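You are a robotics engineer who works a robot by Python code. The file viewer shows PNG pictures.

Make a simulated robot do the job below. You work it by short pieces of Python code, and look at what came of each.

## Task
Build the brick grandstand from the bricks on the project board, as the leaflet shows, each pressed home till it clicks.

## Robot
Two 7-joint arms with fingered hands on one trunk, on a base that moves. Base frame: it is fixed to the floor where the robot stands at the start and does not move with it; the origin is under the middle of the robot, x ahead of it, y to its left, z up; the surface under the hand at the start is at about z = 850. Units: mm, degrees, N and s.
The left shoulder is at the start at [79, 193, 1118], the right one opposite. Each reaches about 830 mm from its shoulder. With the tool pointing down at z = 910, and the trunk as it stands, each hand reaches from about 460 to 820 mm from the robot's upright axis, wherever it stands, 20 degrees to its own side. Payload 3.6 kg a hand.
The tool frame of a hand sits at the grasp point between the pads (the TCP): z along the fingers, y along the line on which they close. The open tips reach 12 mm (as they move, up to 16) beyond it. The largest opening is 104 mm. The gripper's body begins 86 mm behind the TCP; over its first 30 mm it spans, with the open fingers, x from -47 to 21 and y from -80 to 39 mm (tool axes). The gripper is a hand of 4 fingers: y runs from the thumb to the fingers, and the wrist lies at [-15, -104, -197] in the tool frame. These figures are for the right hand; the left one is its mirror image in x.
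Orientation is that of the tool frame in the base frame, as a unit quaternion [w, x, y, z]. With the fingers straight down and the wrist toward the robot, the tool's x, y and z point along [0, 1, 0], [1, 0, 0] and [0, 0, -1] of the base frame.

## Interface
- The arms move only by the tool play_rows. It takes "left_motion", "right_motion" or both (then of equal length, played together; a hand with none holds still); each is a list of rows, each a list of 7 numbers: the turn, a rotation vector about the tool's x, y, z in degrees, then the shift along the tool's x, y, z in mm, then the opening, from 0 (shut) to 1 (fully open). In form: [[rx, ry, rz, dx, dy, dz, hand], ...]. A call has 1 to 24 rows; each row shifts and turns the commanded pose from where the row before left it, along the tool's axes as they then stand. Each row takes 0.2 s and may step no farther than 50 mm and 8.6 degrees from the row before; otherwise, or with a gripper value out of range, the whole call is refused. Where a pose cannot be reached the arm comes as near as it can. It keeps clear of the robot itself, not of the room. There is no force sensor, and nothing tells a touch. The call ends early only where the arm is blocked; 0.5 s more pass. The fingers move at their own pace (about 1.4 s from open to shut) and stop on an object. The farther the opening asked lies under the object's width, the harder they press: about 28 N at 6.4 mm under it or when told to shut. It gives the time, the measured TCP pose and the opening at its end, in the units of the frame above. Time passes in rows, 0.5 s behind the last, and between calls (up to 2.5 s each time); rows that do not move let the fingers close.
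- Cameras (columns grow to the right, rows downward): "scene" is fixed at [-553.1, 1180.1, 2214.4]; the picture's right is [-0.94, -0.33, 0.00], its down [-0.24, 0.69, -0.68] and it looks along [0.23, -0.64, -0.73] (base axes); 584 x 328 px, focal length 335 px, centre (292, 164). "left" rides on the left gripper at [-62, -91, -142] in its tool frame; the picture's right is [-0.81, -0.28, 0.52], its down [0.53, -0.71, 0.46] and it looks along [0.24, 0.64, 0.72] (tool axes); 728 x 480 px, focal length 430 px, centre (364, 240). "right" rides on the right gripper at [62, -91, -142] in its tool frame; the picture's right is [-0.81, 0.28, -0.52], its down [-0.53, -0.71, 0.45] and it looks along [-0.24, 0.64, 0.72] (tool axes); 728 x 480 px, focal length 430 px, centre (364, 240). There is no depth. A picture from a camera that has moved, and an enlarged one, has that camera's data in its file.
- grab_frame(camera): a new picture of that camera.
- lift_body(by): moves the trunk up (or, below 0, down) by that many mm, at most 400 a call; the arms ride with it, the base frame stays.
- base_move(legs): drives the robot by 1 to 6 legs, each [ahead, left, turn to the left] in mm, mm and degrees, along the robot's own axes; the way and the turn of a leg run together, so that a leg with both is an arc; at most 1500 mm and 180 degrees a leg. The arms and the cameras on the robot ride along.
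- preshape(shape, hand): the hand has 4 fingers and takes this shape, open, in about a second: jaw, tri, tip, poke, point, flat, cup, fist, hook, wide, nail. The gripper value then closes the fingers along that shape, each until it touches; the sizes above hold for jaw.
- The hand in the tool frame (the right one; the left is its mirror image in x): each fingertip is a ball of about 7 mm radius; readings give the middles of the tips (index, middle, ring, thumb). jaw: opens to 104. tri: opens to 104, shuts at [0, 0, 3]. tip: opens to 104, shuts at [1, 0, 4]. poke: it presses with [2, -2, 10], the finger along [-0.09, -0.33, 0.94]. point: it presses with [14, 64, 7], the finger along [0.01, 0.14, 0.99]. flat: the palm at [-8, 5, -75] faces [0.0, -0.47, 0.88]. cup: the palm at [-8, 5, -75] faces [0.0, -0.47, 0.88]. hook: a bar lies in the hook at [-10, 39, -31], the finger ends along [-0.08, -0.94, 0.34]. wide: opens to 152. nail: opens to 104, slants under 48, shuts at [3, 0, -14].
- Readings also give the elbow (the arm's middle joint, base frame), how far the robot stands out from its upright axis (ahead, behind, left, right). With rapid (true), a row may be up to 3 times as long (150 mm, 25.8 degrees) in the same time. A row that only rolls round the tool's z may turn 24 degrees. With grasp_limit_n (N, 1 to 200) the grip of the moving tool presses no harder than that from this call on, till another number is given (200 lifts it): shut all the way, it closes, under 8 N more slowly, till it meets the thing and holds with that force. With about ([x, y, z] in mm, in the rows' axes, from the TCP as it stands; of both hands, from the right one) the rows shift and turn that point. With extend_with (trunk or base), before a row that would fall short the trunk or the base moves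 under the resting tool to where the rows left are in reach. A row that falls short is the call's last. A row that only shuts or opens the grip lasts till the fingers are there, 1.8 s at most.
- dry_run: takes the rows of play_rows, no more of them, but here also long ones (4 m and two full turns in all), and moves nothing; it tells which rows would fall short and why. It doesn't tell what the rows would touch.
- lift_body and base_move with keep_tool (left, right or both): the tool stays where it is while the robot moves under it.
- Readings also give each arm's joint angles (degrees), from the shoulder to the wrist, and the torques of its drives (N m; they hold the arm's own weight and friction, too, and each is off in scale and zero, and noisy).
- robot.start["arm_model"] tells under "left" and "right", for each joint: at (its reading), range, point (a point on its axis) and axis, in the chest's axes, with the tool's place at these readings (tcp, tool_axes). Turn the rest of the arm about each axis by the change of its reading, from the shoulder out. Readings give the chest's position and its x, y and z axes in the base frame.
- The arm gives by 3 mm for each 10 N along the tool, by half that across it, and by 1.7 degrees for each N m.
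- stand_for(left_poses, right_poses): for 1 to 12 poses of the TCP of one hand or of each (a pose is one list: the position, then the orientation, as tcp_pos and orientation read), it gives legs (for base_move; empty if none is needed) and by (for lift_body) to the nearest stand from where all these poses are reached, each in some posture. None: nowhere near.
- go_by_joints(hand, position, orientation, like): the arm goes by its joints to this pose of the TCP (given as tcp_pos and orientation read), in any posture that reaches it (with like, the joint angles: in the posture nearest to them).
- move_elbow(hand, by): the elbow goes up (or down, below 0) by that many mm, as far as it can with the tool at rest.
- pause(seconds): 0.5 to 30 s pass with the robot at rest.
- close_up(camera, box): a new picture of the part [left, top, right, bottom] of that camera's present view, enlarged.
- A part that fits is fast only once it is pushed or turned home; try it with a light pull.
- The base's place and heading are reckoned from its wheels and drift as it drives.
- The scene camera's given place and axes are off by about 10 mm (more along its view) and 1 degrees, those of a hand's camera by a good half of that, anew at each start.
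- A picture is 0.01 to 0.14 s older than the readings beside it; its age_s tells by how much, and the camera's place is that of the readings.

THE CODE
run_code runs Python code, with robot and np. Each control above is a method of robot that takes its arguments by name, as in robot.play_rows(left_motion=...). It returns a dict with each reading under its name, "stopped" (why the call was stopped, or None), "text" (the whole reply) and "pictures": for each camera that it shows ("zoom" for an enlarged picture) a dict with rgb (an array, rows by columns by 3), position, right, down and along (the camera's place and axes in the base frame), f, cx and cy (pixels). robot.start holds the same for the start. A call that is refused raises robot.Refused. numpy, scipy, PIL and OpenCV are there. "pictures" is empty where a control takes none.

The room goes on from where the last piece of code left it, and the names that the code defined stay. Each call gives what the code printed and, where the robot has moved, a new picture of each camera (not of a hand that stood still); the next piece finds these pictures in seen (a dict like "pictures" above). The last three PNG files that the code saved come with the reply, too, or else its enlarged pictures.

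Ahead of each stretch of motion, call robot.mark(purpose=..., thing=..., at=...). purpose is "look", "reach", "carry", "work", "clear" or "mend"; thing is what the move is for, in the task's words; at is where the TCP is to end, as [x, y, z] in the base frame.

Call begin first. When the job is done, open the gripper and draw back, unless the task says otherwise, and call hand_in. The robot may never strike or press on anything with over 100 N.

Request:
begin()

```text
The code runs in /workdir/runs/start0.
time: 0.0
left_tcp_pos: [429.9, 223.5, 1097.5]
left_orientation: [0.0, 0.707, 0.707, 0.0]
left_grip_width: 103.7
left_shape: jaw
left_fingertips: [[-6.2, 57.9, 3.8], [11.2, 58.5, 4.3], [28.3, 59.9, -0.5], [-0.2, -58.5, 1.9]]
left_joint angles: [109.0, 56.9, -32.4, 130.0, 78.1, -115.2, 57.4]
left_joint torques: [10.04, 1.44, 4.36, -1.51, -0.43, 0.44, -0.03]
left_elbow: [263.8, 445.0, 1098.9]
right_tcp_pos: [470.6, -167.5, 1162.4]
right_orientation: [0.0, 0.707, 0.707, 0.0]
right_grip_width: 103.7
right_shape: jaw
right_fingertips: [[6.3, 58.2, 3.4], [-11.0, 58.7, 4.0], [-28.0, 59.0, 0.4], [-0.3, -59.7, 2.8]]
right_joint angles: [130.3, 44.7, -49.7, 114.0, -101.5, 115.1, -120.3]
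right_joint torques: [12.4, -1.94, 3.74, -2.81, -0.73, -0.39, -0.16]
right_elbow: [311.2, -395.2, 1174.1]
trunk travel left (down, up): [-350.0, 186.0]
robot x, y, heading: [-2.3, 1.3, -0.0]
stands out: [547.0, 273.0, 522.0, 472.0]
chest position: [61.4, -0.3, 1128.1]
chest axes: [[0.8515, 0.0, -0.5243], [0.0, 1.0, 0.0], [0.5243, 0.0, 0.8515]]
at 0 s; pictures: scene, right, left
```

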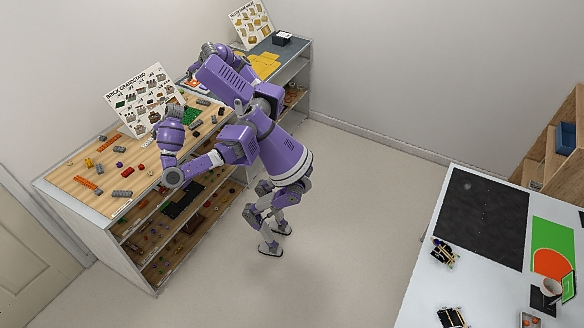

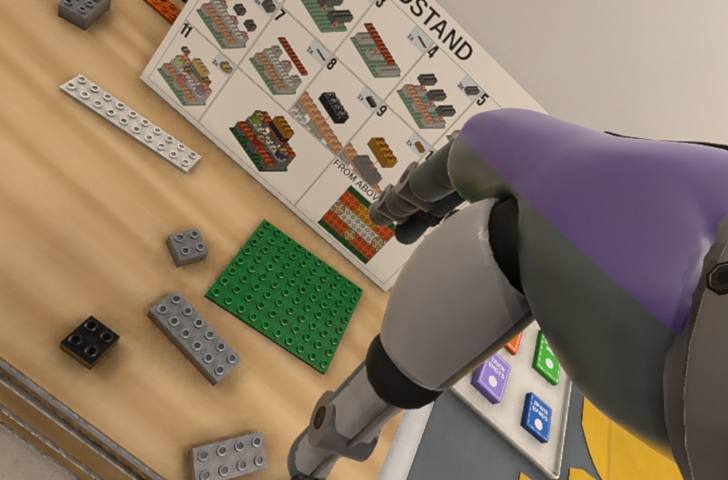

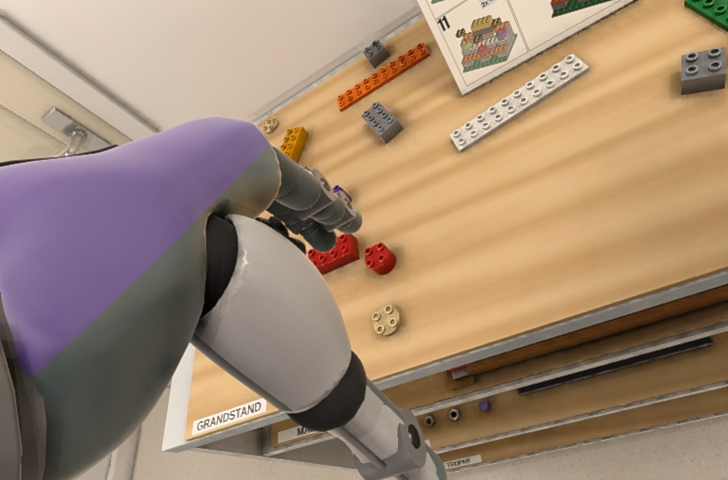

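```python
from PIL import Image
print(robot.start.keys())
for k,v in robot.start['pictures'].items():
    print(k,{a:(b if a!='rgb' else b.shape) for a,b in v.items()})
print(robot.start['arm_model'])
r=robot.close_up(camera='scene',box=[95,55,195,145])
print(r['text'])
r=robot.close_up(camera='scene',box=[30,110,170,230])
r=robot.close_up(camera='right',box=[130,0,480,290])
```

```text
dict_keys(['stopped', 'text', 'time', 'left_tcp_pos', 'left_orientation', 'left_grip_width', 'left_shape', 'left_fingertips', 'left_joint angles', 'left_joint torques', 'left_elbow', 'right_tcp_pos', 'right_orientation', 'right_grip_width', 'right_shape', 'right_fingertips', 'right_joint angles', 'right_joint torques', 'right_elbow', 'trunk travel left (down, up)', 'robot x, y, heading', 'stands out', 'chest position', 'chest axes', 'pictures', 'arm_model'])
scene {'position': array([-553.1, 1180.1, 2214.4]), 'right': array([-0.9427, -0.3337,  0.    ]), 'down': array([-0.2435,  0.688 , -0.6837]), 'along': array([ 0.2281, -0.6445, -0.7298]), 'f': 335.0, 'cx': 292.0, 'cy': 164.0, 'age_s': 0.045, 'rgb': (328, 584, 3)}
right {'position': array([ 379. , -104.5, 1305.4]), 'right': array([ 0.2742, -0.8105,  0.5177]), 'down': array([-0.7135, -0.5323, -0.4556]), 'along': array([ 0.6448, -0.2444, -0.7242]), 'f': 429.6, 'cx': 364.0, 'cy': 240.0, 'age_s': 0.025, 'rgb': (480, 728, 3)}
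left {'position': array([ 341.4,  160.9, 1238.9]), 'right': array([-0.2744, -0.8107, -0.5171]), 'down': array([-0.7131,  0.5323, -0.4561]), 'along': array([ 0.645 ,  0.2437, -0.7243]), 'f': 429.6, 'cx': 364.0, 'cy': 240.0, 'age_s': 0.023, 'rgb': (480, 728, 3)}
{'left': {'at': [108.96, 56.86, -32.36, 130.04, 78.07, -115.17, 57.42], 'range': [[-66.0, 170.0], [-23.0, 147.0], [-147.0, 147.0], [2.0, 144.0], [-164.0, 164.0], [-115.0, 115.0], [-172.0, 172.0]], 'point': [[20.0, 124.6, 0.0], [20.0, 192.6, 0.0], [68.4, 271.0, 16.6], [185.7, 445.3, 83.0], [179.9, 388.2, 160.8], [137.1, 238.9, 280.0], [188.4, 238.9, 259.9]], 'axis': [[0.0, -1.0, 0.0], [-0.3249, 0.0, 0.9457], [-0.517, -0.8373, -0.1776], [0.8428, -0.4618, -0.2763], [0.2183, 0.7627, -0.6088], [-0.3071, -0.5385, -0.7847], [-0.9312, -0.0001, 0.3645]], 'slides': [False, False, False, False, False, False, False], 'tcp': [329.5, 223.9, 166.8], 'tool_axes': [[-0.0001, 1.0, 0.0], [0.8515, 0.0001, 0.5243], [0.5243, 0.0, -0.8515]]}, 'right': {'at': [130.34, 44.66, -49.73, 114.03, -101.52, 115.13, -120.3], 'range': [[-66.0, 170.0], [-23.0, 147.0], [-147.0, 147.0], [2.0, 144.0], [-164.0, 164.0], [-115.0, 115.0], [-172.0, 172.0]], 'point': [[20.0, -124.6, 0.0], [20.0, -192.6, 0.0], [70.8, -258.4, 43.1], [188.9, -396.1, 168.2], [182.1, -336.3, 243.8], [137.1, -183.2, 357.3], [188.3, -183.2, 337.3]], 'axis': [[0.0, -1.0, 0.0], [0.6473, 0.0, -0.7622], [0.5422, -0.7028, 0.4605], [-0.8402, -0.4598, 0.2875], [-0.2296, 0.7819, 0.5795], [-0.3137, 0.5042, -0.8046], [0.9317, -0.0002, -0.3633]], 'slides': [False, False, False, False, False, False, False], 'tcp': [329.6, -168.2, 244.3], 'tool_axes': [[0.0001, 1.0, -0.0004], [0.8509, 0.0001, 0.5254], [0.5254, -0.0004, -0.8509]]}}
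3.64 times; it has an f, cx and cy of its own
at 0 s; pictures: 002_zoom.png, 003_zoom.png, 004_zoom.png
```

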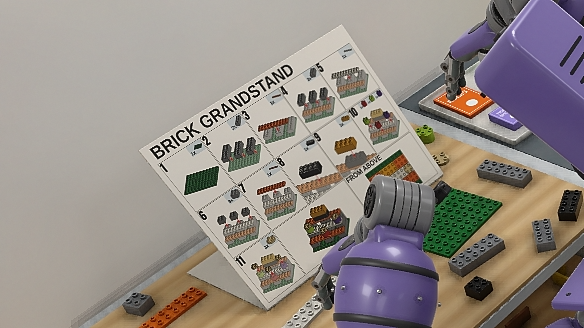

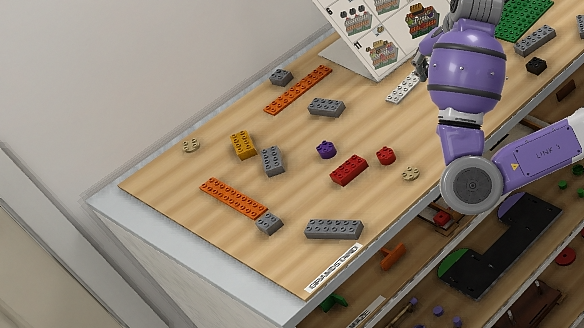

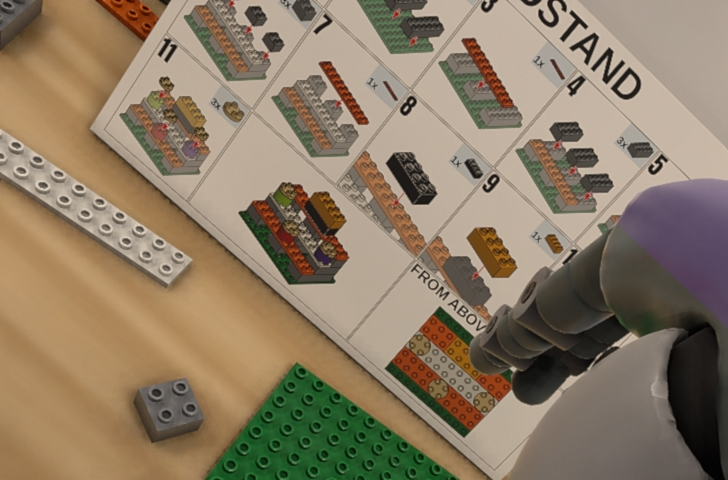

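```python
import cv2, os
def ray(p,u,v):
    d=p['along']+p['right']*(u-p['cx'])/p['f']+p['down']*(v-p['cy'])/p['f']
    return d/np.linalg.norm(d)
def onz(p,u,v,z):
    d=ray(p,u,v); return p['position']+d*(z-p['position'][2])/d[2]
def proj(p,X):
    X=np.asarray(X,float)-p['position']
    a=X@p['along']
    return np.stack([p['cx']+p['f']*(X@p['right'])/a, p['cy']+p['f']*(X@p['down'])/a],-1)
def cu(cam,box):
    return robot.close_up(camera=cam,box=[int(b) for b in box])['pictures']['zoom']
def mosaic(cam,box,W,H,s=6):
    # enlarged mosaic
    l,t,r_,b=box
    tw,th=W//s,H//s
    out=np.zeros(((b-t)*s,(r_-l)*s,3),np.uint8)
    base=robot.grab_frame(camera=cam)['pictures'][cam]
    P=dict(base); P['f']=base['f']*s; P['cx']=(base['cx']-l)*s; P['cy']=(base['cy']-t)*s
    y=t
    while y<b:
        x=l
        while x<r_:
            x0=min(x,W-tw); y0=min(y,H-th)
            z=cu(cam,[x0,y0,x0+tw,y0+th])
            k=P['f']/z['f']
            M=np.array([[k,0,P['cx']-k*z['cx']+(k-1)*0.5],[0,k,P['cy']-k*z['cy']+(k-1)*0.5]])
            w=cv2.warpAffine(z['rgb'],M,(out.shape[1],out.shape[0]),flags=cv2.INTER_CUBIC,borderMode=cv2.BORDER_REPLICATE)
            m=cv2.warpAffine(np.ones(z['rgb'].shape[:2],np.uint8),M,(out.shape[1],out.shape[0]),flags=cv2.INTER_NEAREST)
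            out[m>0]=w[m>0]
            x+=tw-1
        y+=th-1
    P['rgb']=out
    return P
z=cu('scene',[100,60,197,114]); print({a:(b if a!='rgb' else b.shape) for a,b in z.items()})
S0=mosaic('scene',[25,50,245,230],584,328)
R0=mosaic('right',[130,0,520,300],728,480)
Image.fromarray(S0['rgb']).save('S0.png')
Image.fromarray(R0['rgb']).save('R0.png')
print(os.getcwd(),S0['rgb'].shape,R0['rgb'].shape)
```

```text
{'position': array([-553.1, 1180.1, 2214.4]), 'right': array([-0.9427, -0.3337,  0.    ]), 'down': array([-0.2435,  0.688 , -0.6837]), 'along': array([ 0.2281, -0.6445, -0.7298]), 'f': 2016.9, 'cx': 1156.0, 'cy': 627.6, 'age_s': 0.045, 'rgb': (328, 584, 3)}
/workdir/runs/start0 (1080, 1320, 3) (1800, 2340, 3)
at 0 s; pictures: S0.png
```

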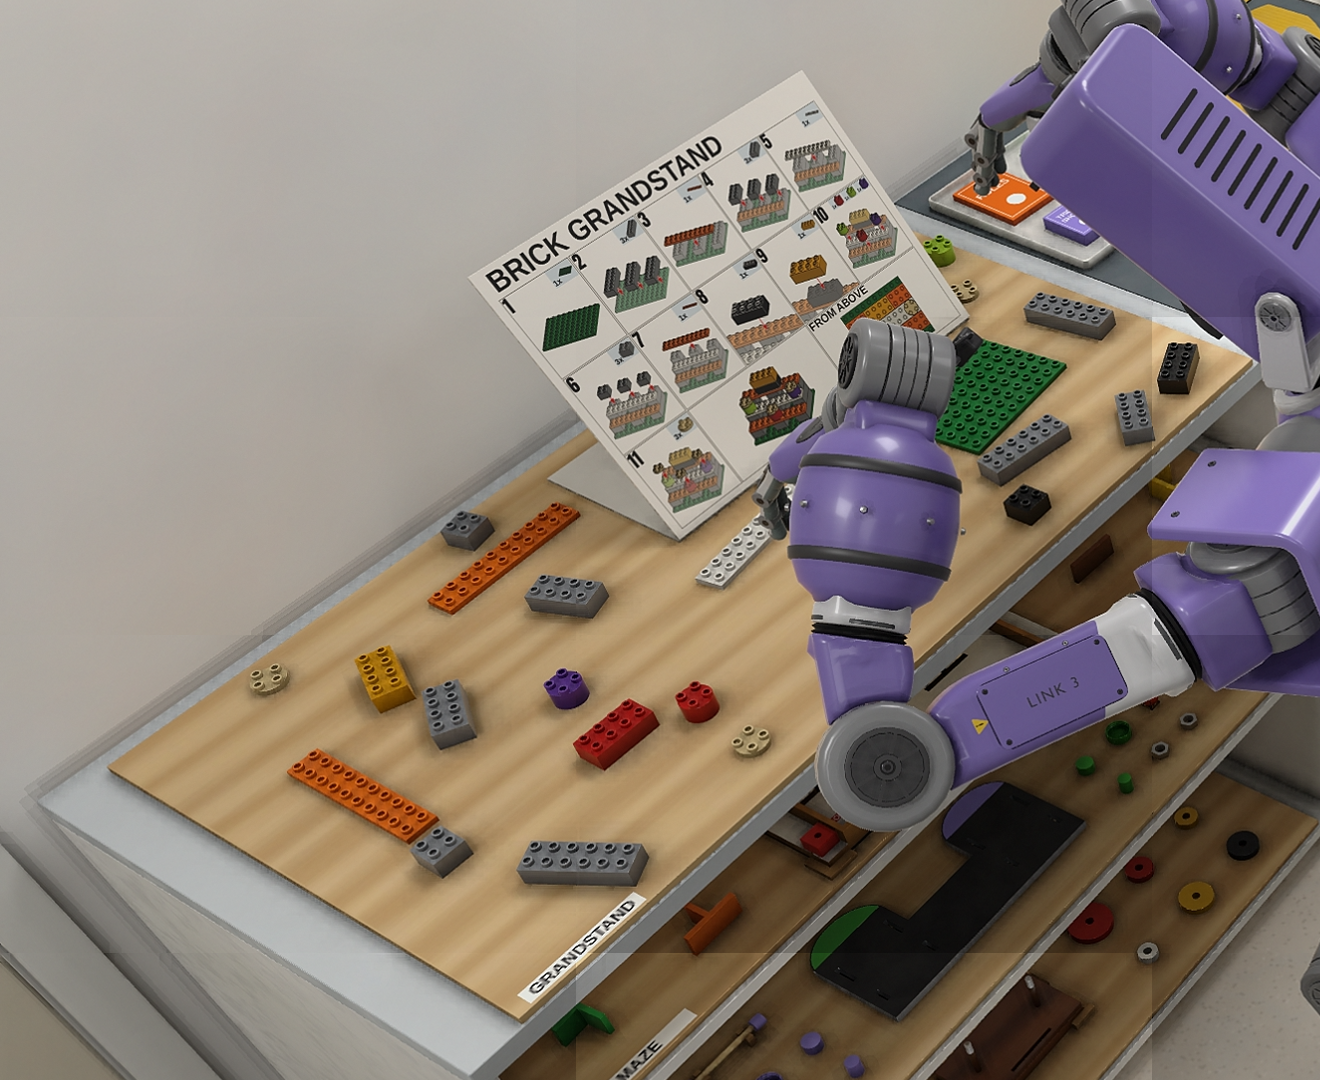

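```python
def save(a,n): Image.fromarray(a).save(n)
src=np.float32([[469,277],[803,70],[969,320],[681,538]])
Wl,Hl=1500,1100
dst=np.float32([[0,0],[Wl,0],[Wl,Hl],[0,Hl]])
H=cv2.getPerspectiveTransform(src,dst)
save(cv2.warpPerspective(S0['rgb'],H,(Wl,Hl),flags=cv2.INTER_CUBIC),'leafS.png')
save(cv2.resize(R0['rgb'],None,fx=0.6,fy=0.6,interpolation=cv2.INTER_AREA),'R0s.png')
```

```text
at 0 s; pictures: leafS.png, R0s.png
```

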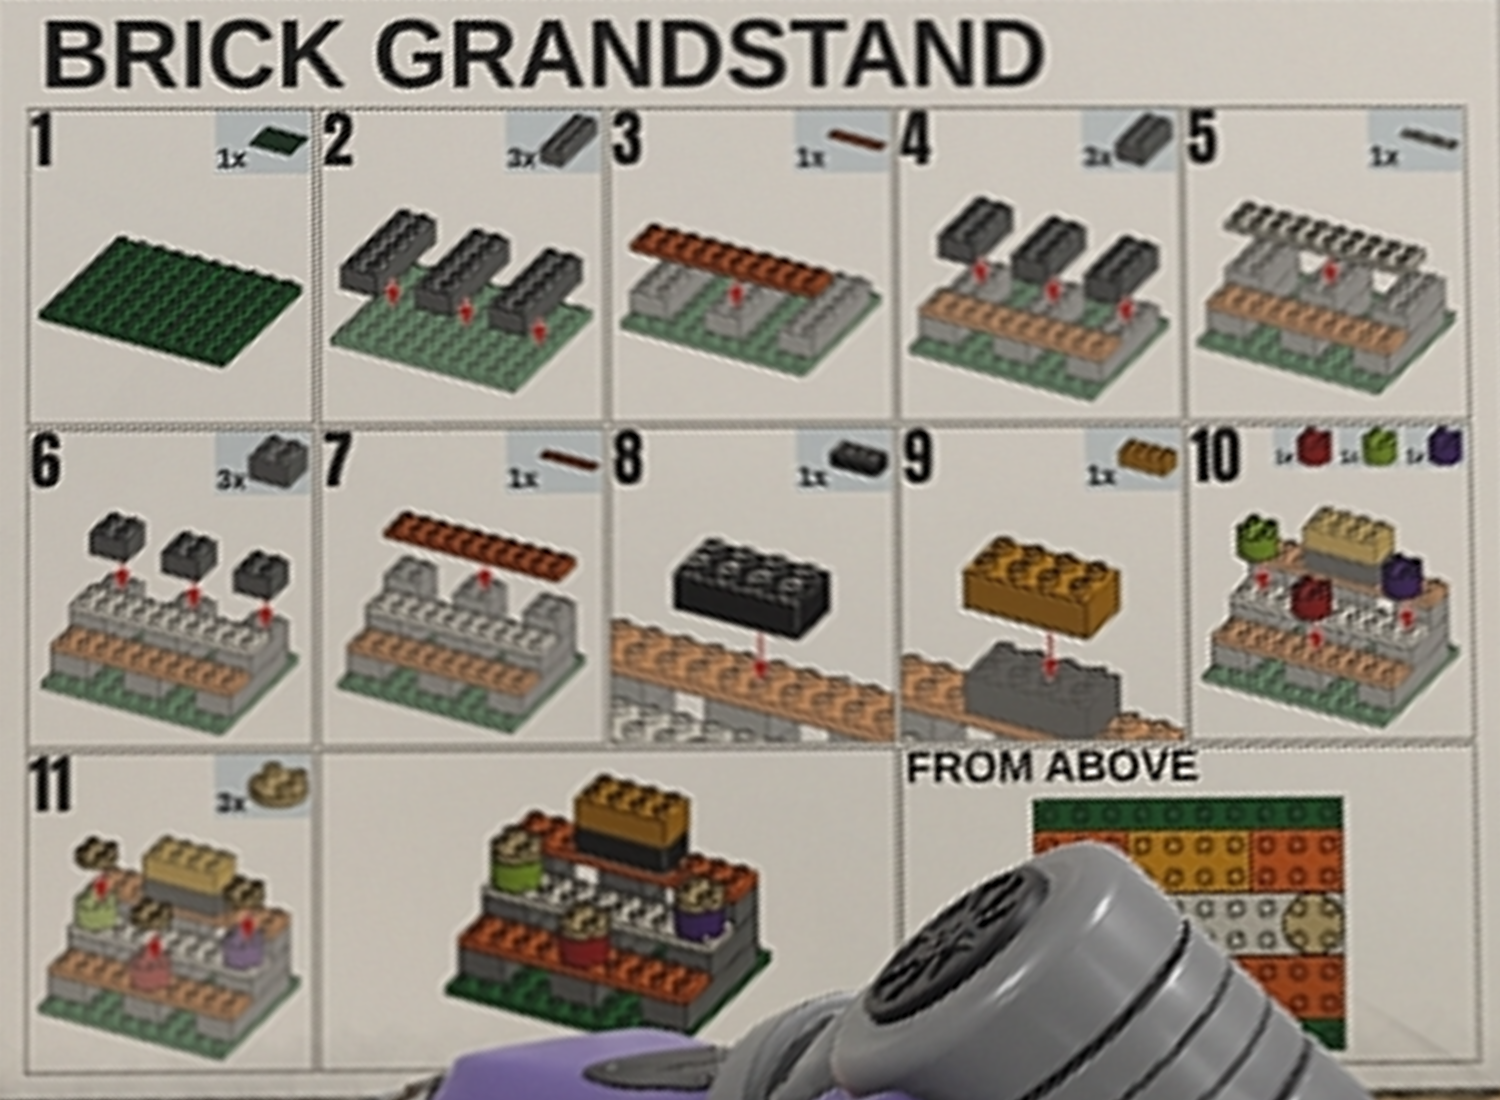

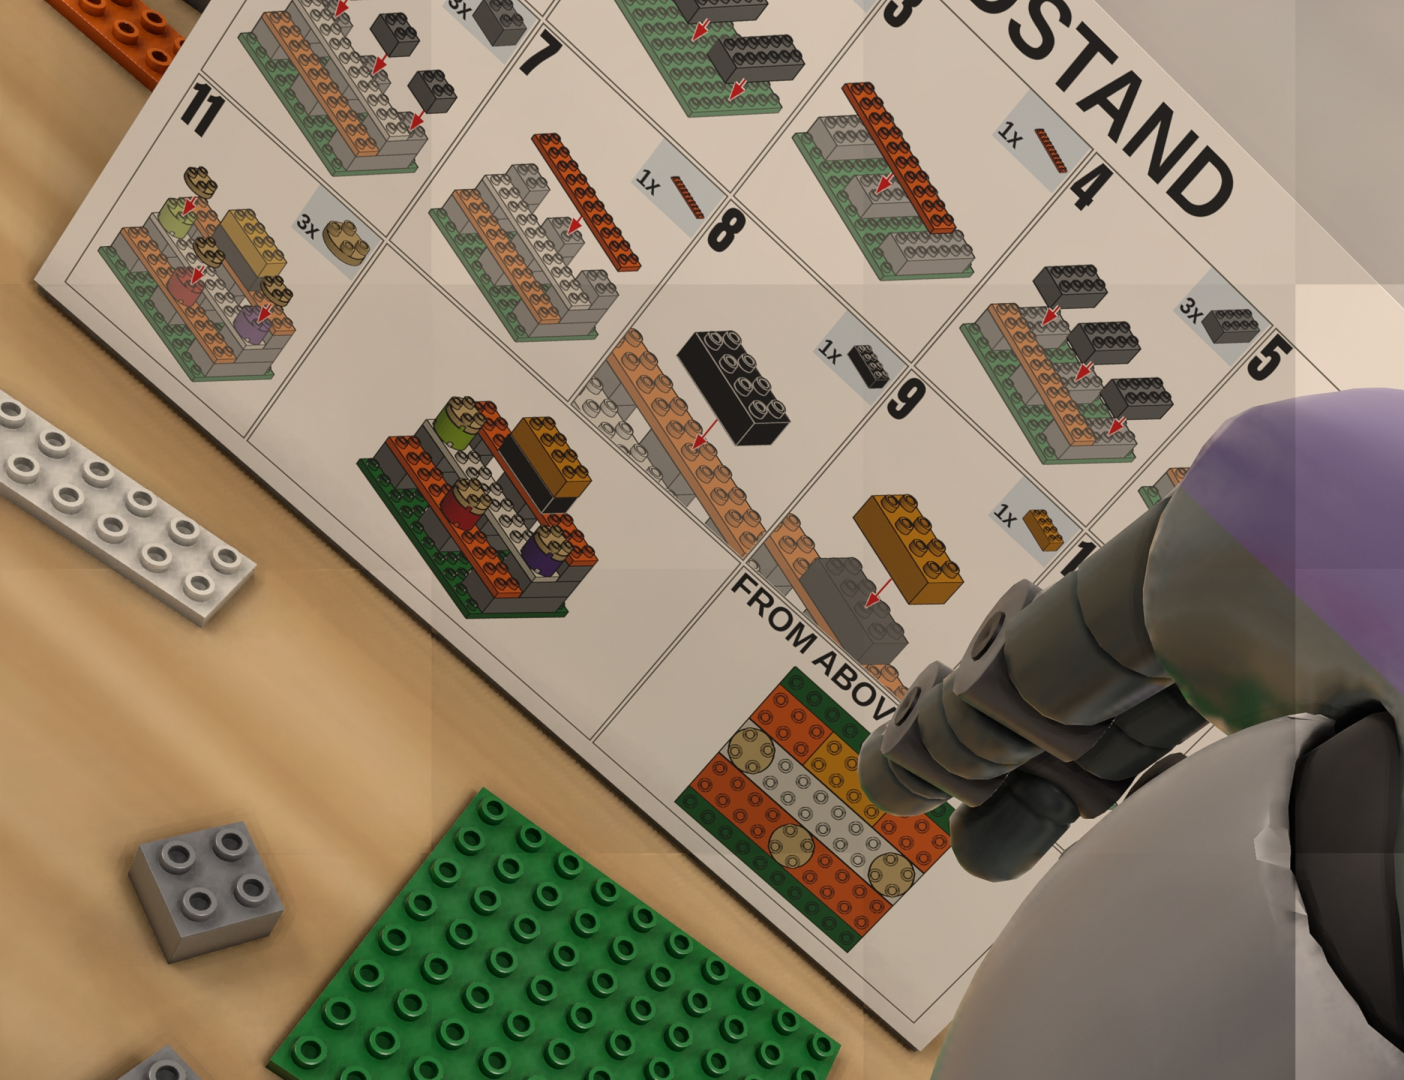

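```python
def topdown(p,z,xr,yr,s=1.5):
    # image: up = +x, left=+y
    xs=np.arange(xr[1],xr[0],-1/s); ys=np.arange(yr[1],yr[0],-1/s)
    X,Y=np.meshgrid(xs,ys,indexing='ij')
    uv=proj(p,np.stack([X,Y,np.full_like(X,z)],-1))-0.5
    return cv2.remap(p['rgb'],uv[...,0].astype(np.float32),uv[...,1].astype(np.float32),cv2.INTER_CUBIC)
def grid(im,xr,yr,s,step=50):
    im=im.copy()
    for x in range(int(np.ceil(xr[0]/step))*step,int(xr[1])+1,step):
        v=int((xr[1]-x)*s); cv2.line(im,(0,v),(im.shape[1],v),(0,200,255),1); cv2.putText(im,str(x),(2,v-2),0,0.45,(0,0,255),1)
    for y in range(int(np.ceil(yr[0]/step))*step,int(yr[1])+1,step):
        u=int((yr[1]-y)*s); cv2.line(im,(u,0),(u,im.shape[0]),(0,200,255),1); cv2.putText(im,str(y),(u+2,12),0,0.45,(0,0,255),1)
    return im
Rf=mosaic('right',[0,0,728,480],728,480,s=3)
Lf=mosaic('left',[0,0,728,480],728,480,s=3)
xr=(250,900); yr=(-450,850)
save(grid(topdown(S0,860,xr,yr,1.2),xr,yr,1.2),'tS.png')
save(grid(topdown(Rf,860,xr,yr,1.2),xr,yr,1.2),'tR.png')
save(grid(topdown(Lf,860,xr,yr,1.2),xr,yr,1.2),'tL.png')
```

```text
at 0 s; pictures: tS.png, tR.png, tL.png
```

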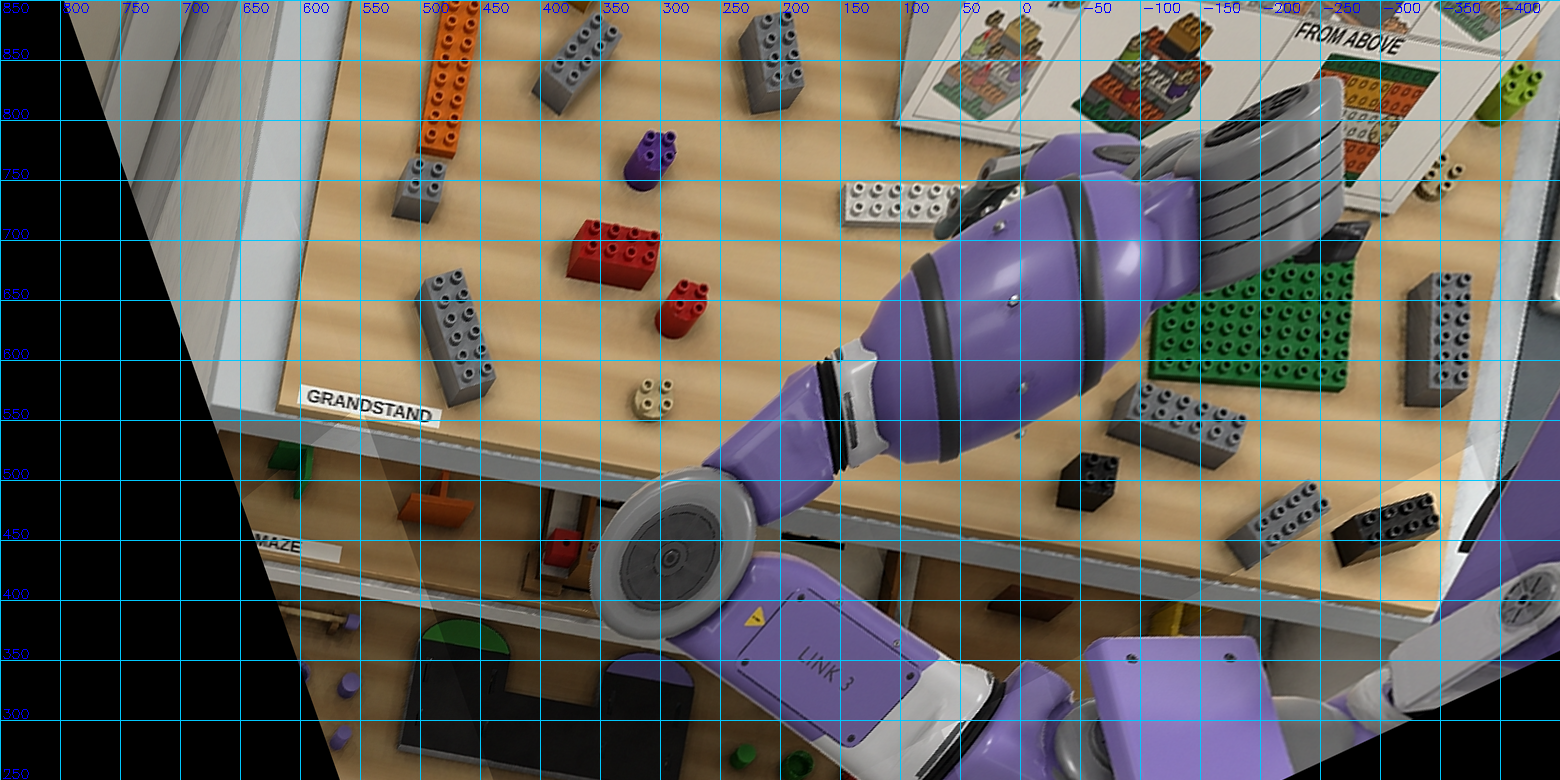

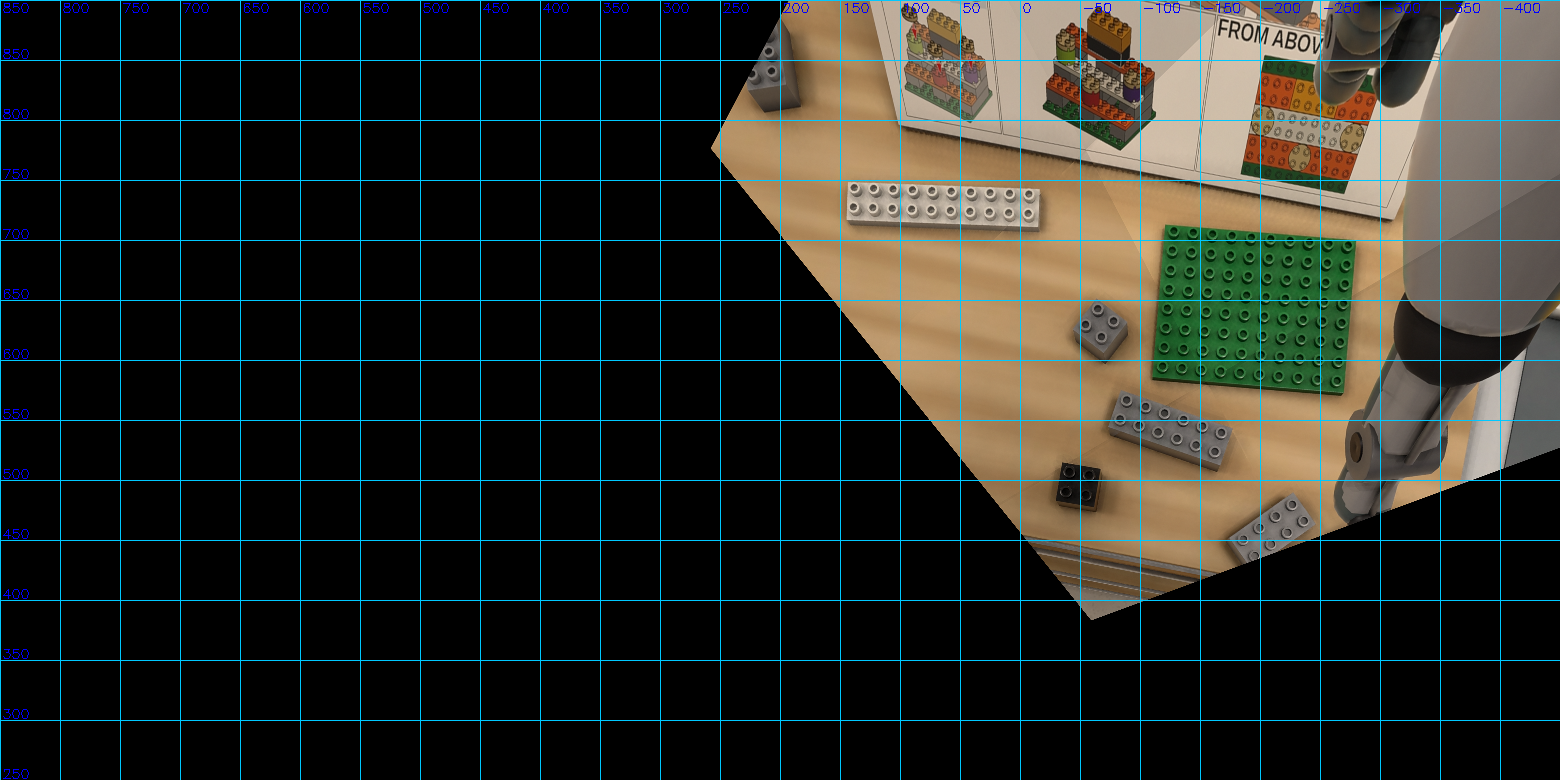

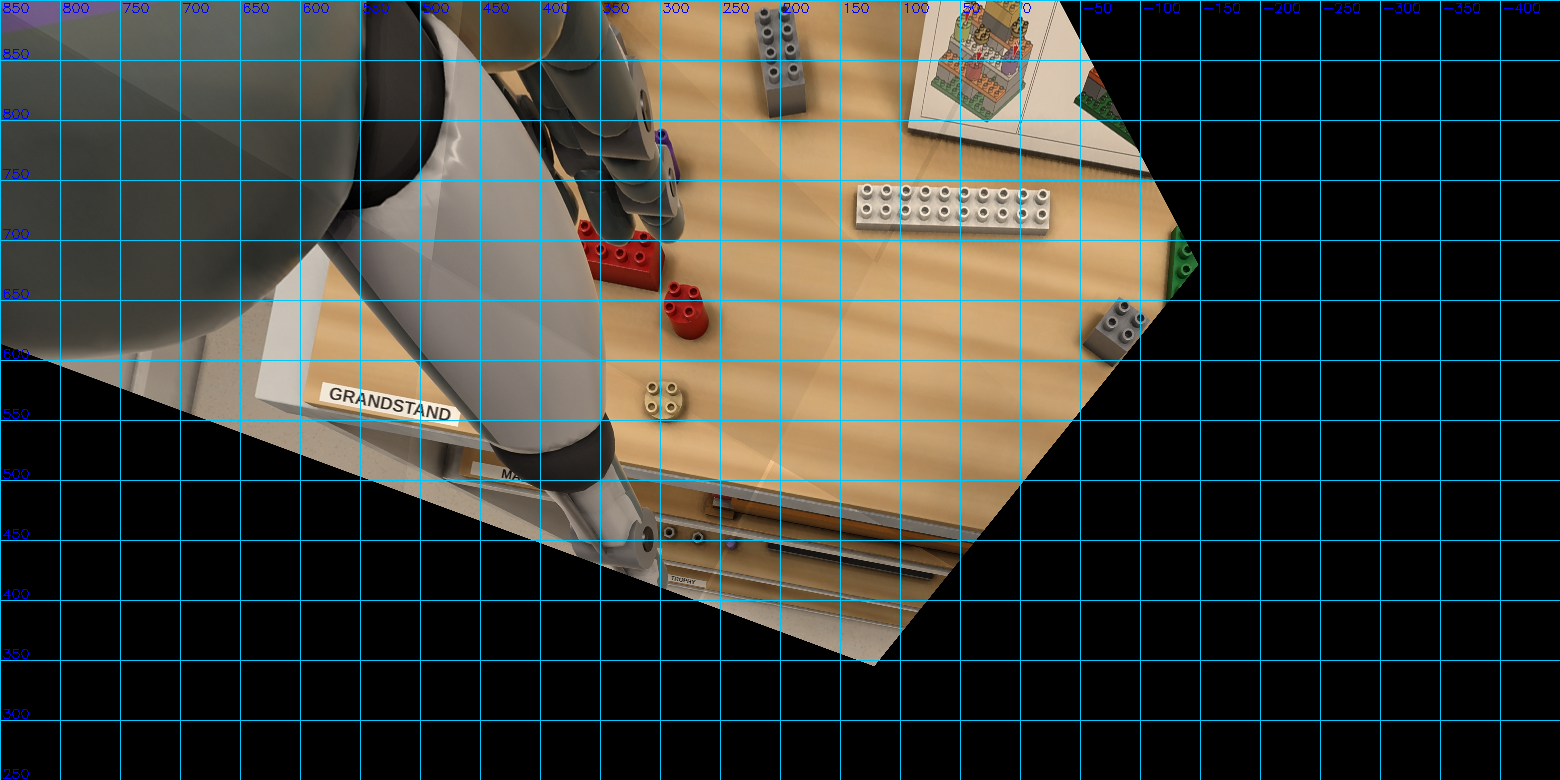

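```python
xr=(350,1150); yr=(-480,680)
save(grid(topdown(S0,872,xr,yr,1.3),xr,yr,1.3),'tS.png')
S1=mosaic('scene',[190,90,330,270],584,328)
save(S1['rgb'],'S1.png')
L1=mosaic('left',[330,30,600,170],728,480)
save(L1['rgb'],'L1.png')
```

```text
at 0 s; pictures: tS.png, S1.png, L1.png
```

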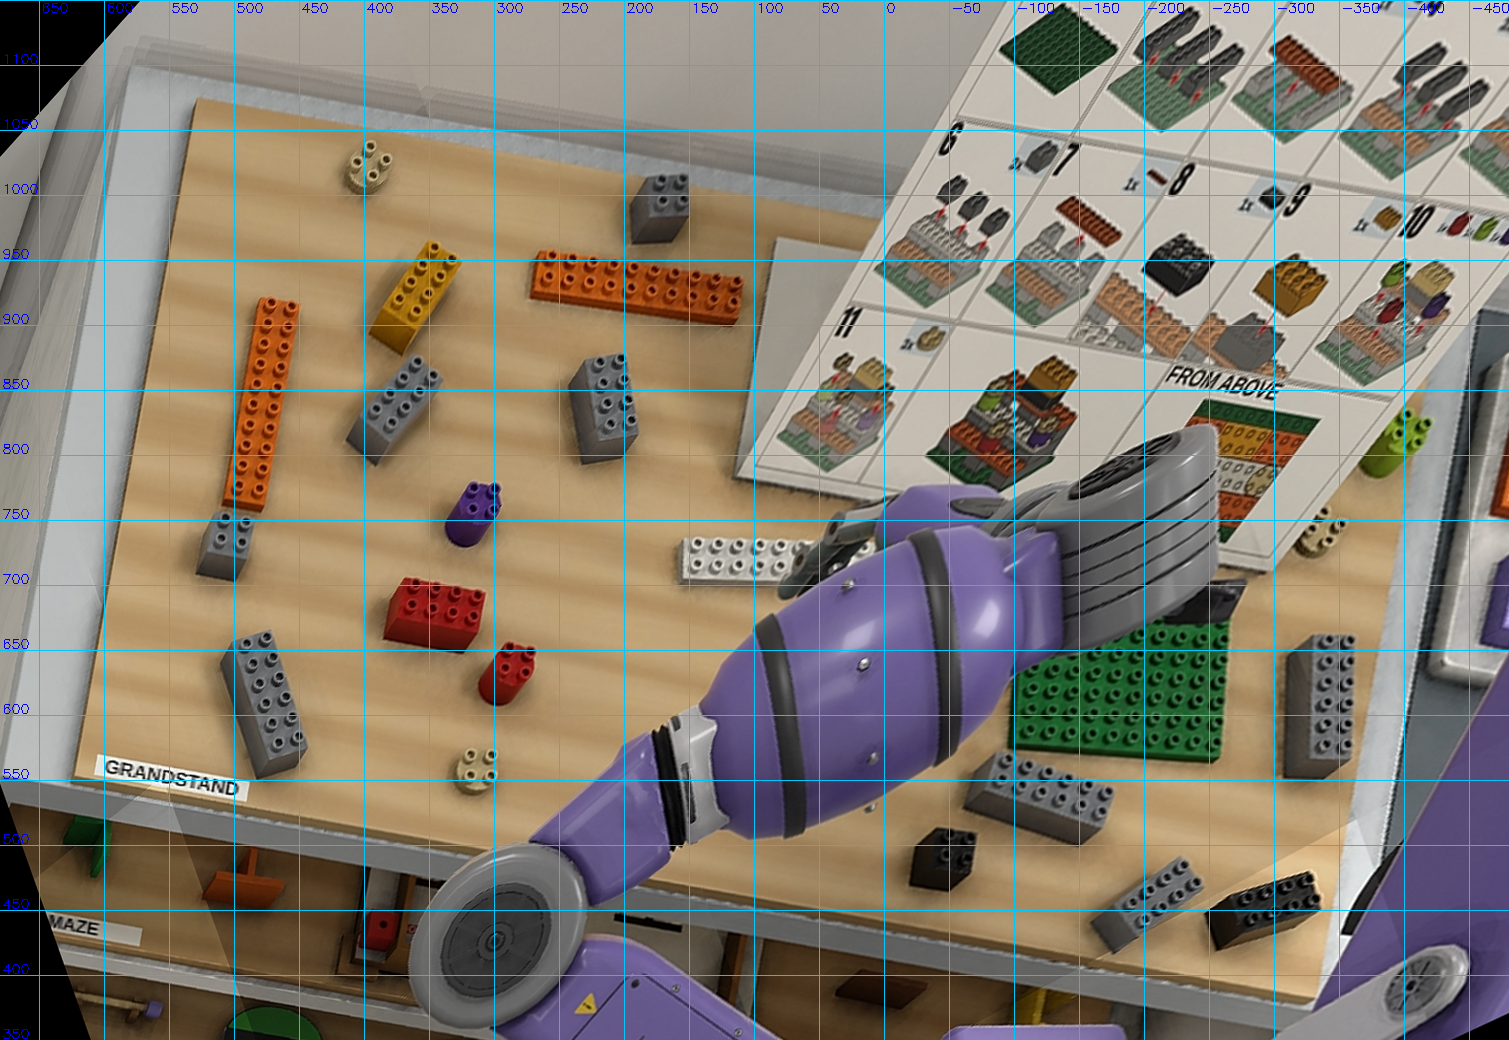

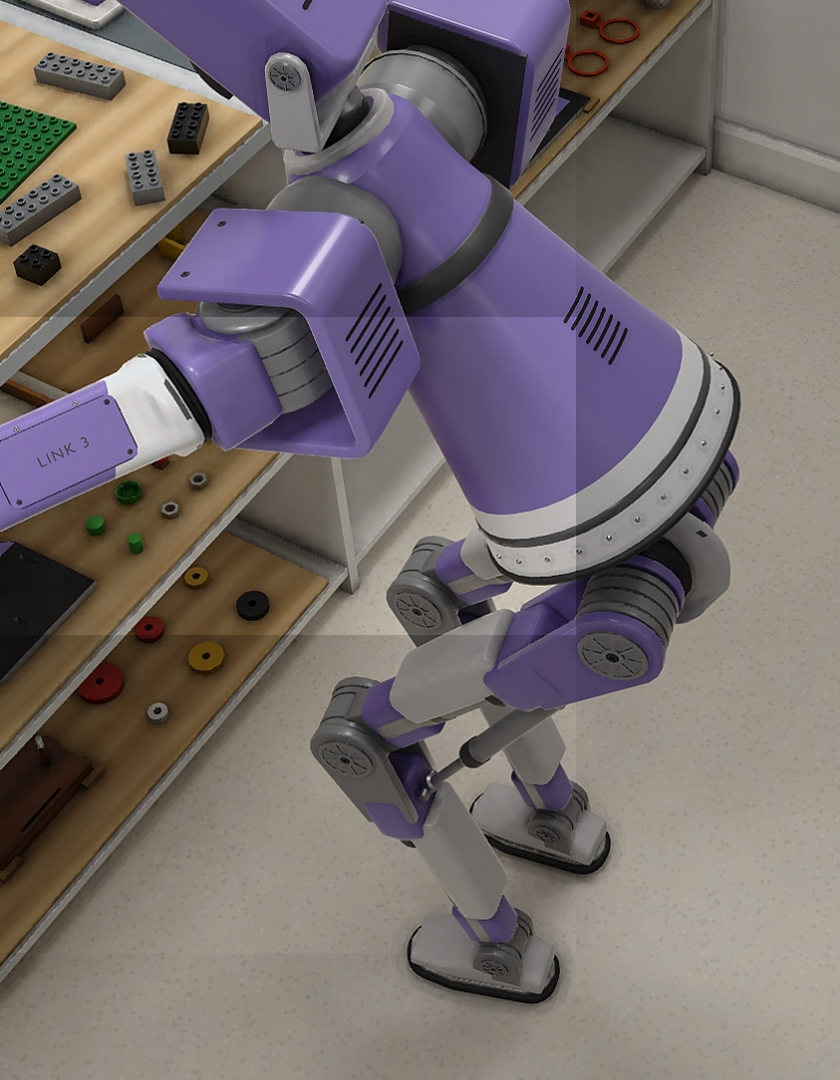

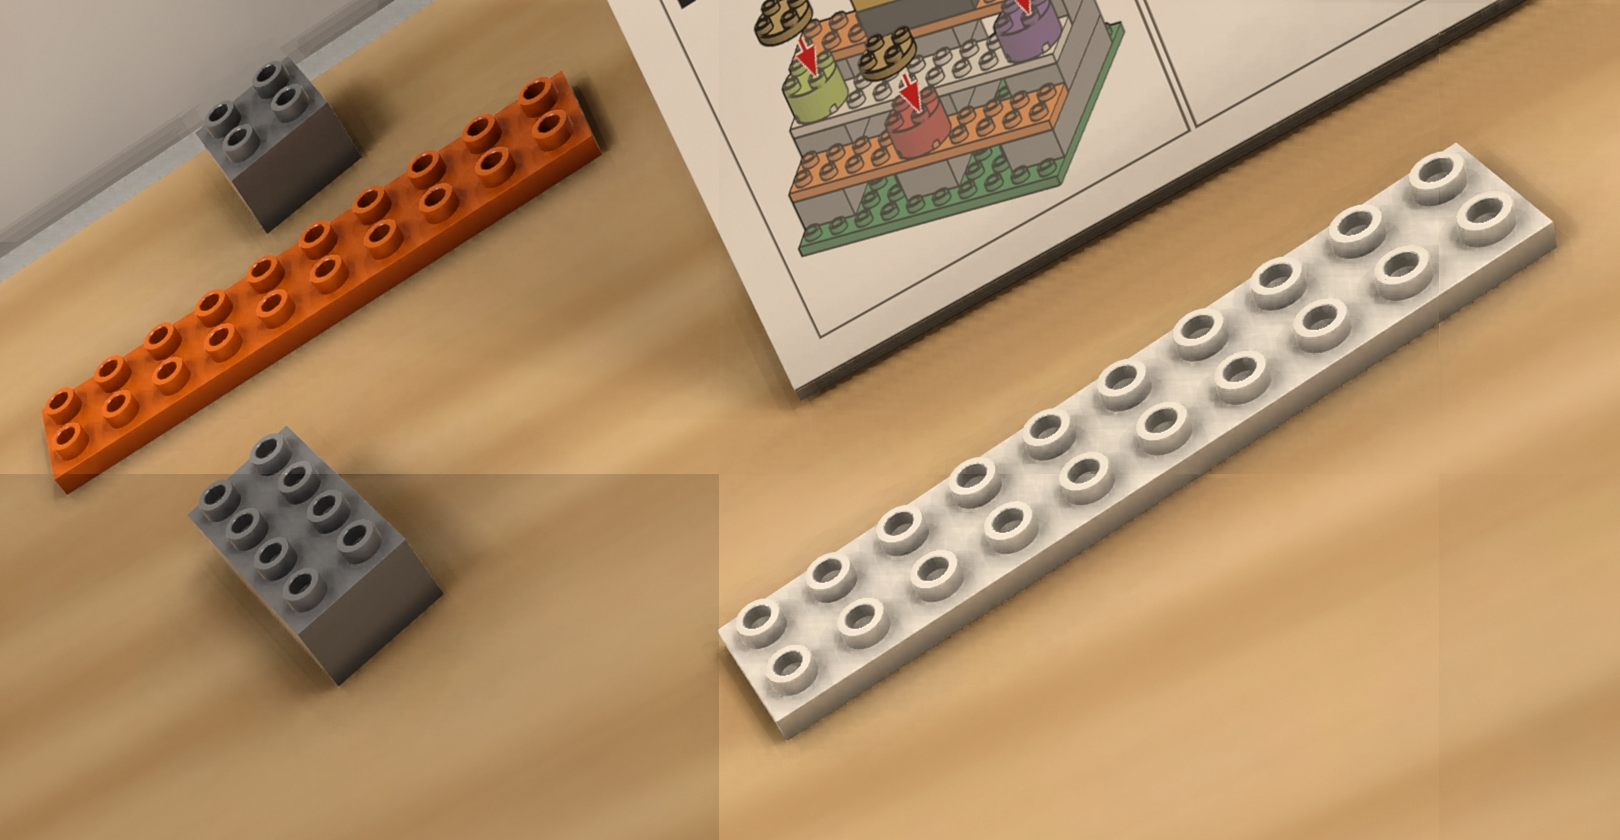

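```python
from scipy.spatial.transform import Rotation as Rot
from scipy.optimize import least_squares
def ony(p,u,v,y):
    d=ray(p,u,v); return p['position']+d*(y-p['position'][1])/d[1]
for nm,uv,y in [('knee',(346,760),150),('kneefront',(312,740),120),('toe',(408,950),110),('hip',(612,657),170),('ankle',(495,968),140)]:
    print(nm,ony(S1,*uv,y).round())
print('floor under toe',onz(S1,408,960,10).round(), onz(S1,560,975,10).round())
print('cab foot',onz(S1,352,592,0).round())
def q2R(q): return Rot.from_quat([q[1],q[2],q[3],q[0]]).as_matrix()
def R2q(R):
    q=Rot.from_matrix(R).as_quat(); return [float(q[3]),float(q[0]),float(q[1]),float(q[2])]
def Rz(a): return Rot.from_euler('z',a,degrees=True).as_matrix()
R0down=np.array([[0,1,0],[1,0,0],[0,0,-1.]]).T
def Rtool(yaw): return Rz(yaw)@R0down   # yaw = heading of tool y
def pose(p,yaw): return [float(x) for x in p]+R2q(Rtool(yaw))
tests={'plate0':((642,-195,880),-4),'plate+90':((642,-195,880),86),'plate-90':((642,-195,880),-94),'top':((665,-195,960),-4)}
for k,(p,y) in tests.items():
    for h in('left','right'):
        r=robot.stand_for(**{h+'_poses':[pose(p,y)]})
        print(k,h,r['text'][:300])
```

```text
knee [105. 150. 462.]
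kneefront [162. 120. 430.]
toe [ 89. 110.   8.]
hip [-196.  170.  797.]
ankle [-41. 140.  95.]
floor under toe [ 83. 123.  10.] [-98.  81.  10.]
cab foot [ 390. -383.    0.]
plate0 left legs: [[75.0, -75.0, 0.0]]
by: 0.0
plate0 right legs: []
by: 0.0
plate+90 left legs: [[75.0, -225.0, 0.0], [0.0, 0.0, -15.0]]
by: 0.0
plate+90 right legs: [[150.0, 0.0, 0.0]]
by: 0.0
plate-90 left legs: [[150.0, -75.0, 0.0]]
by: 0.0
plate-90 right legs: [[75.0, 75.0, 0.0]]
by: 0.0
top left legs: [[150.0, -75.0, 0.0]]
by: 0.0
top right legs: []
by: 0.0
at 0 s; pictures: scene
```

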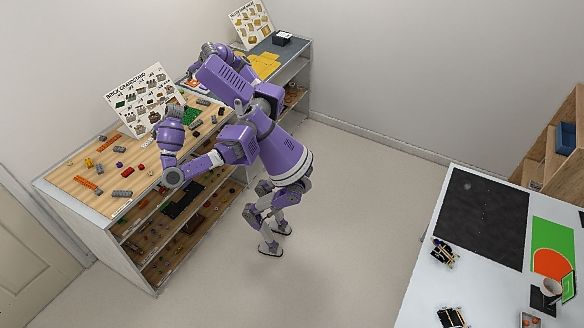

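```python
AM=robot.start['arm_model']
def fk_chest(h,q,full=False):
    m=AM[h]; R=np.eye(3); t=np.zeros(3); pts=[]; axs=[]
    for i in range(7):
        a=np.array(m['axis'][i]); a=a/np.linalg.norm(a); p=np.array(m['point'][i])
        pts.append(R@p+t); axs.append(R@a)
        Ri=Rot.from_rotvec(a*np.radians(q[i]-m['at'][i])).as_matrix()
        t=R@(p-Ri@p)+t; R=R@Ri
    P=R@np.array(m['tcp'])+t; Rt=R@np.array(m['tool_axes']).T
    return (P,Rt,np.array(pts),np.array(axs)) if full else (P,Rt)
CH0=(np.array(robot.start['chest position']),np.array(robot.start['chest axes']).T)
def chest_at(x,y,hd,ch=CH0):
    return (np.array([x,y,0])+Rz(hd)@ch[0], Rz(hd)@ch[1])
def ik(h,p,R,ch,q0,iters=60,margin=3):
    lo,hi=np.array(AM[h]['range']).T; lo=lo+margin; hi=hi-margin
    pc=ch[1].T@(np.array(p,float)-ch[0]); Rc=ch[1].T@R
    q=np.clip(np.array(q0,float),lo,hi)
    for it in range(iters):
        P,Rt,pts,axs=fk_chest(h,q,True)
        e=np.r_[pc-P,200*Rot.from_matrix(Rc@Rt.T).as_rotvec()]
        if np.linalg.norm(e)<0.3: return q,0.
        J=np.r_[np.cross(axs,P-pts).T,200*axs.T]
        act=np.ones(7,bool)
        for _ in range(3):
            Ja=J*act
            dq=np.degrees(Ja.T@np.linalg.solve(Ja@Ja.T+100*np.eye(6),e))
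            bad=((q<=lo+1e-6)&(dq<0))|((q>=hi-1e-6)&(dq>0))
            if not bad.any(): break
            act&=~bad
        dq*=min(1,20/ (np.abs(dq).max()+1e-9))
        q=np.clip(q+dq,lo,hi)
    return q,float(np.linalg.norm(e))
Q0={h:robot.start[h+'_joint angles'] for h in('left','right')}
def yawrange(h,p,ch,yaw0=0):
    q,e=ik(h,p,Rtool(yaw0),ch,Q0[h])
    out={}
    for sgn in(1,-1):
        qq=q.copy()
        for y in range(0,181,15):
            qq,e=ik(h,p,Rtool(yaw0+sgn*y),ch,qq,30)
            out[yaw0+sgn*y]=e<1
    return ''.join(('#' if out[k] else '.')+('|' if k%90==0 else '') for k in sorted(out))
import time; t=time.time()
for st in [(0,0,0),(150,-25,-10),(190,100,-10),(170,-150,-10)]:
    ch=chest_at(*st); print(st)
    for h in('left','right'):
        for p in [(642,-195,880),(665,-195,990)]:
            print('  ',h,p,yawrange(h,p,ch))
print(time.time()-t)
```

```text
(0, 0, 0)
   left (642, -195, 880) .|......|.####.|......|......|
   left (665, -195, 990) .|......|......|......|......|
   right (642, -195, 880) .|....##|######|#.....|......|
   right (665, -195, 990) .|.....#|######|#.....|......|
(150, -25, -10)
   left (642, -195, 880) .|######|######|#####.|......|
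   left (665, -195, 990) .|.#####|######|####..|......|
   right (642, -195, 880) #|######|######|##....|......|
   right (665, -195, 990) .|.#####|######|##....|......|
(190, 100, -10)
   left (642, -195, 880) .|..####|######|......|......|
   left (665, -195, 990) .|...###|######|......|......|
   right (642, -195, 880) #|######|######|##....|......|
   right (665, -195, 990) #|######|######|#.....|......|
(170, -150, -10)
   left (642, -195, 880) #|######|######|######|......|
   left (665, -195, 990) #|######|######|######|#.....|
   right (642, -195, 880) #|######|######|####..|......|
   right (665, -195, 990) #|..####|######|###...|......|
3.9549436569213867
at 0 s; pictures: none, as the robot has not moved
```

```python
Gz=mosaic('right',[200,215,370,380],728,480)
save(Gz['rgb'],'Gz.png')
a=topdown(L1,862,(700,760),(-35,145),8)
save(a,'tw.png')
# leaflet top corners
BL=onz(S0,681,538,855); BR=onz(S0,969,320,855); e=(BL-BR)/np.linalg.norm(BL-BR)
for c,uv in((BL,(469,277)),(BR,(803,70))):
    d=ray(S0,*uv); t=((c-S0['position'])@e)/(d@e); print(c.round(),(S0['position']+t*d).round())
```

```text
[802.  98. 855.] [ 957.   68. 1110.]
[ 724. -309.  855.] [ 870. -338. 1119.]
at 0 s; pictures: Gz.png, tw.png
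```

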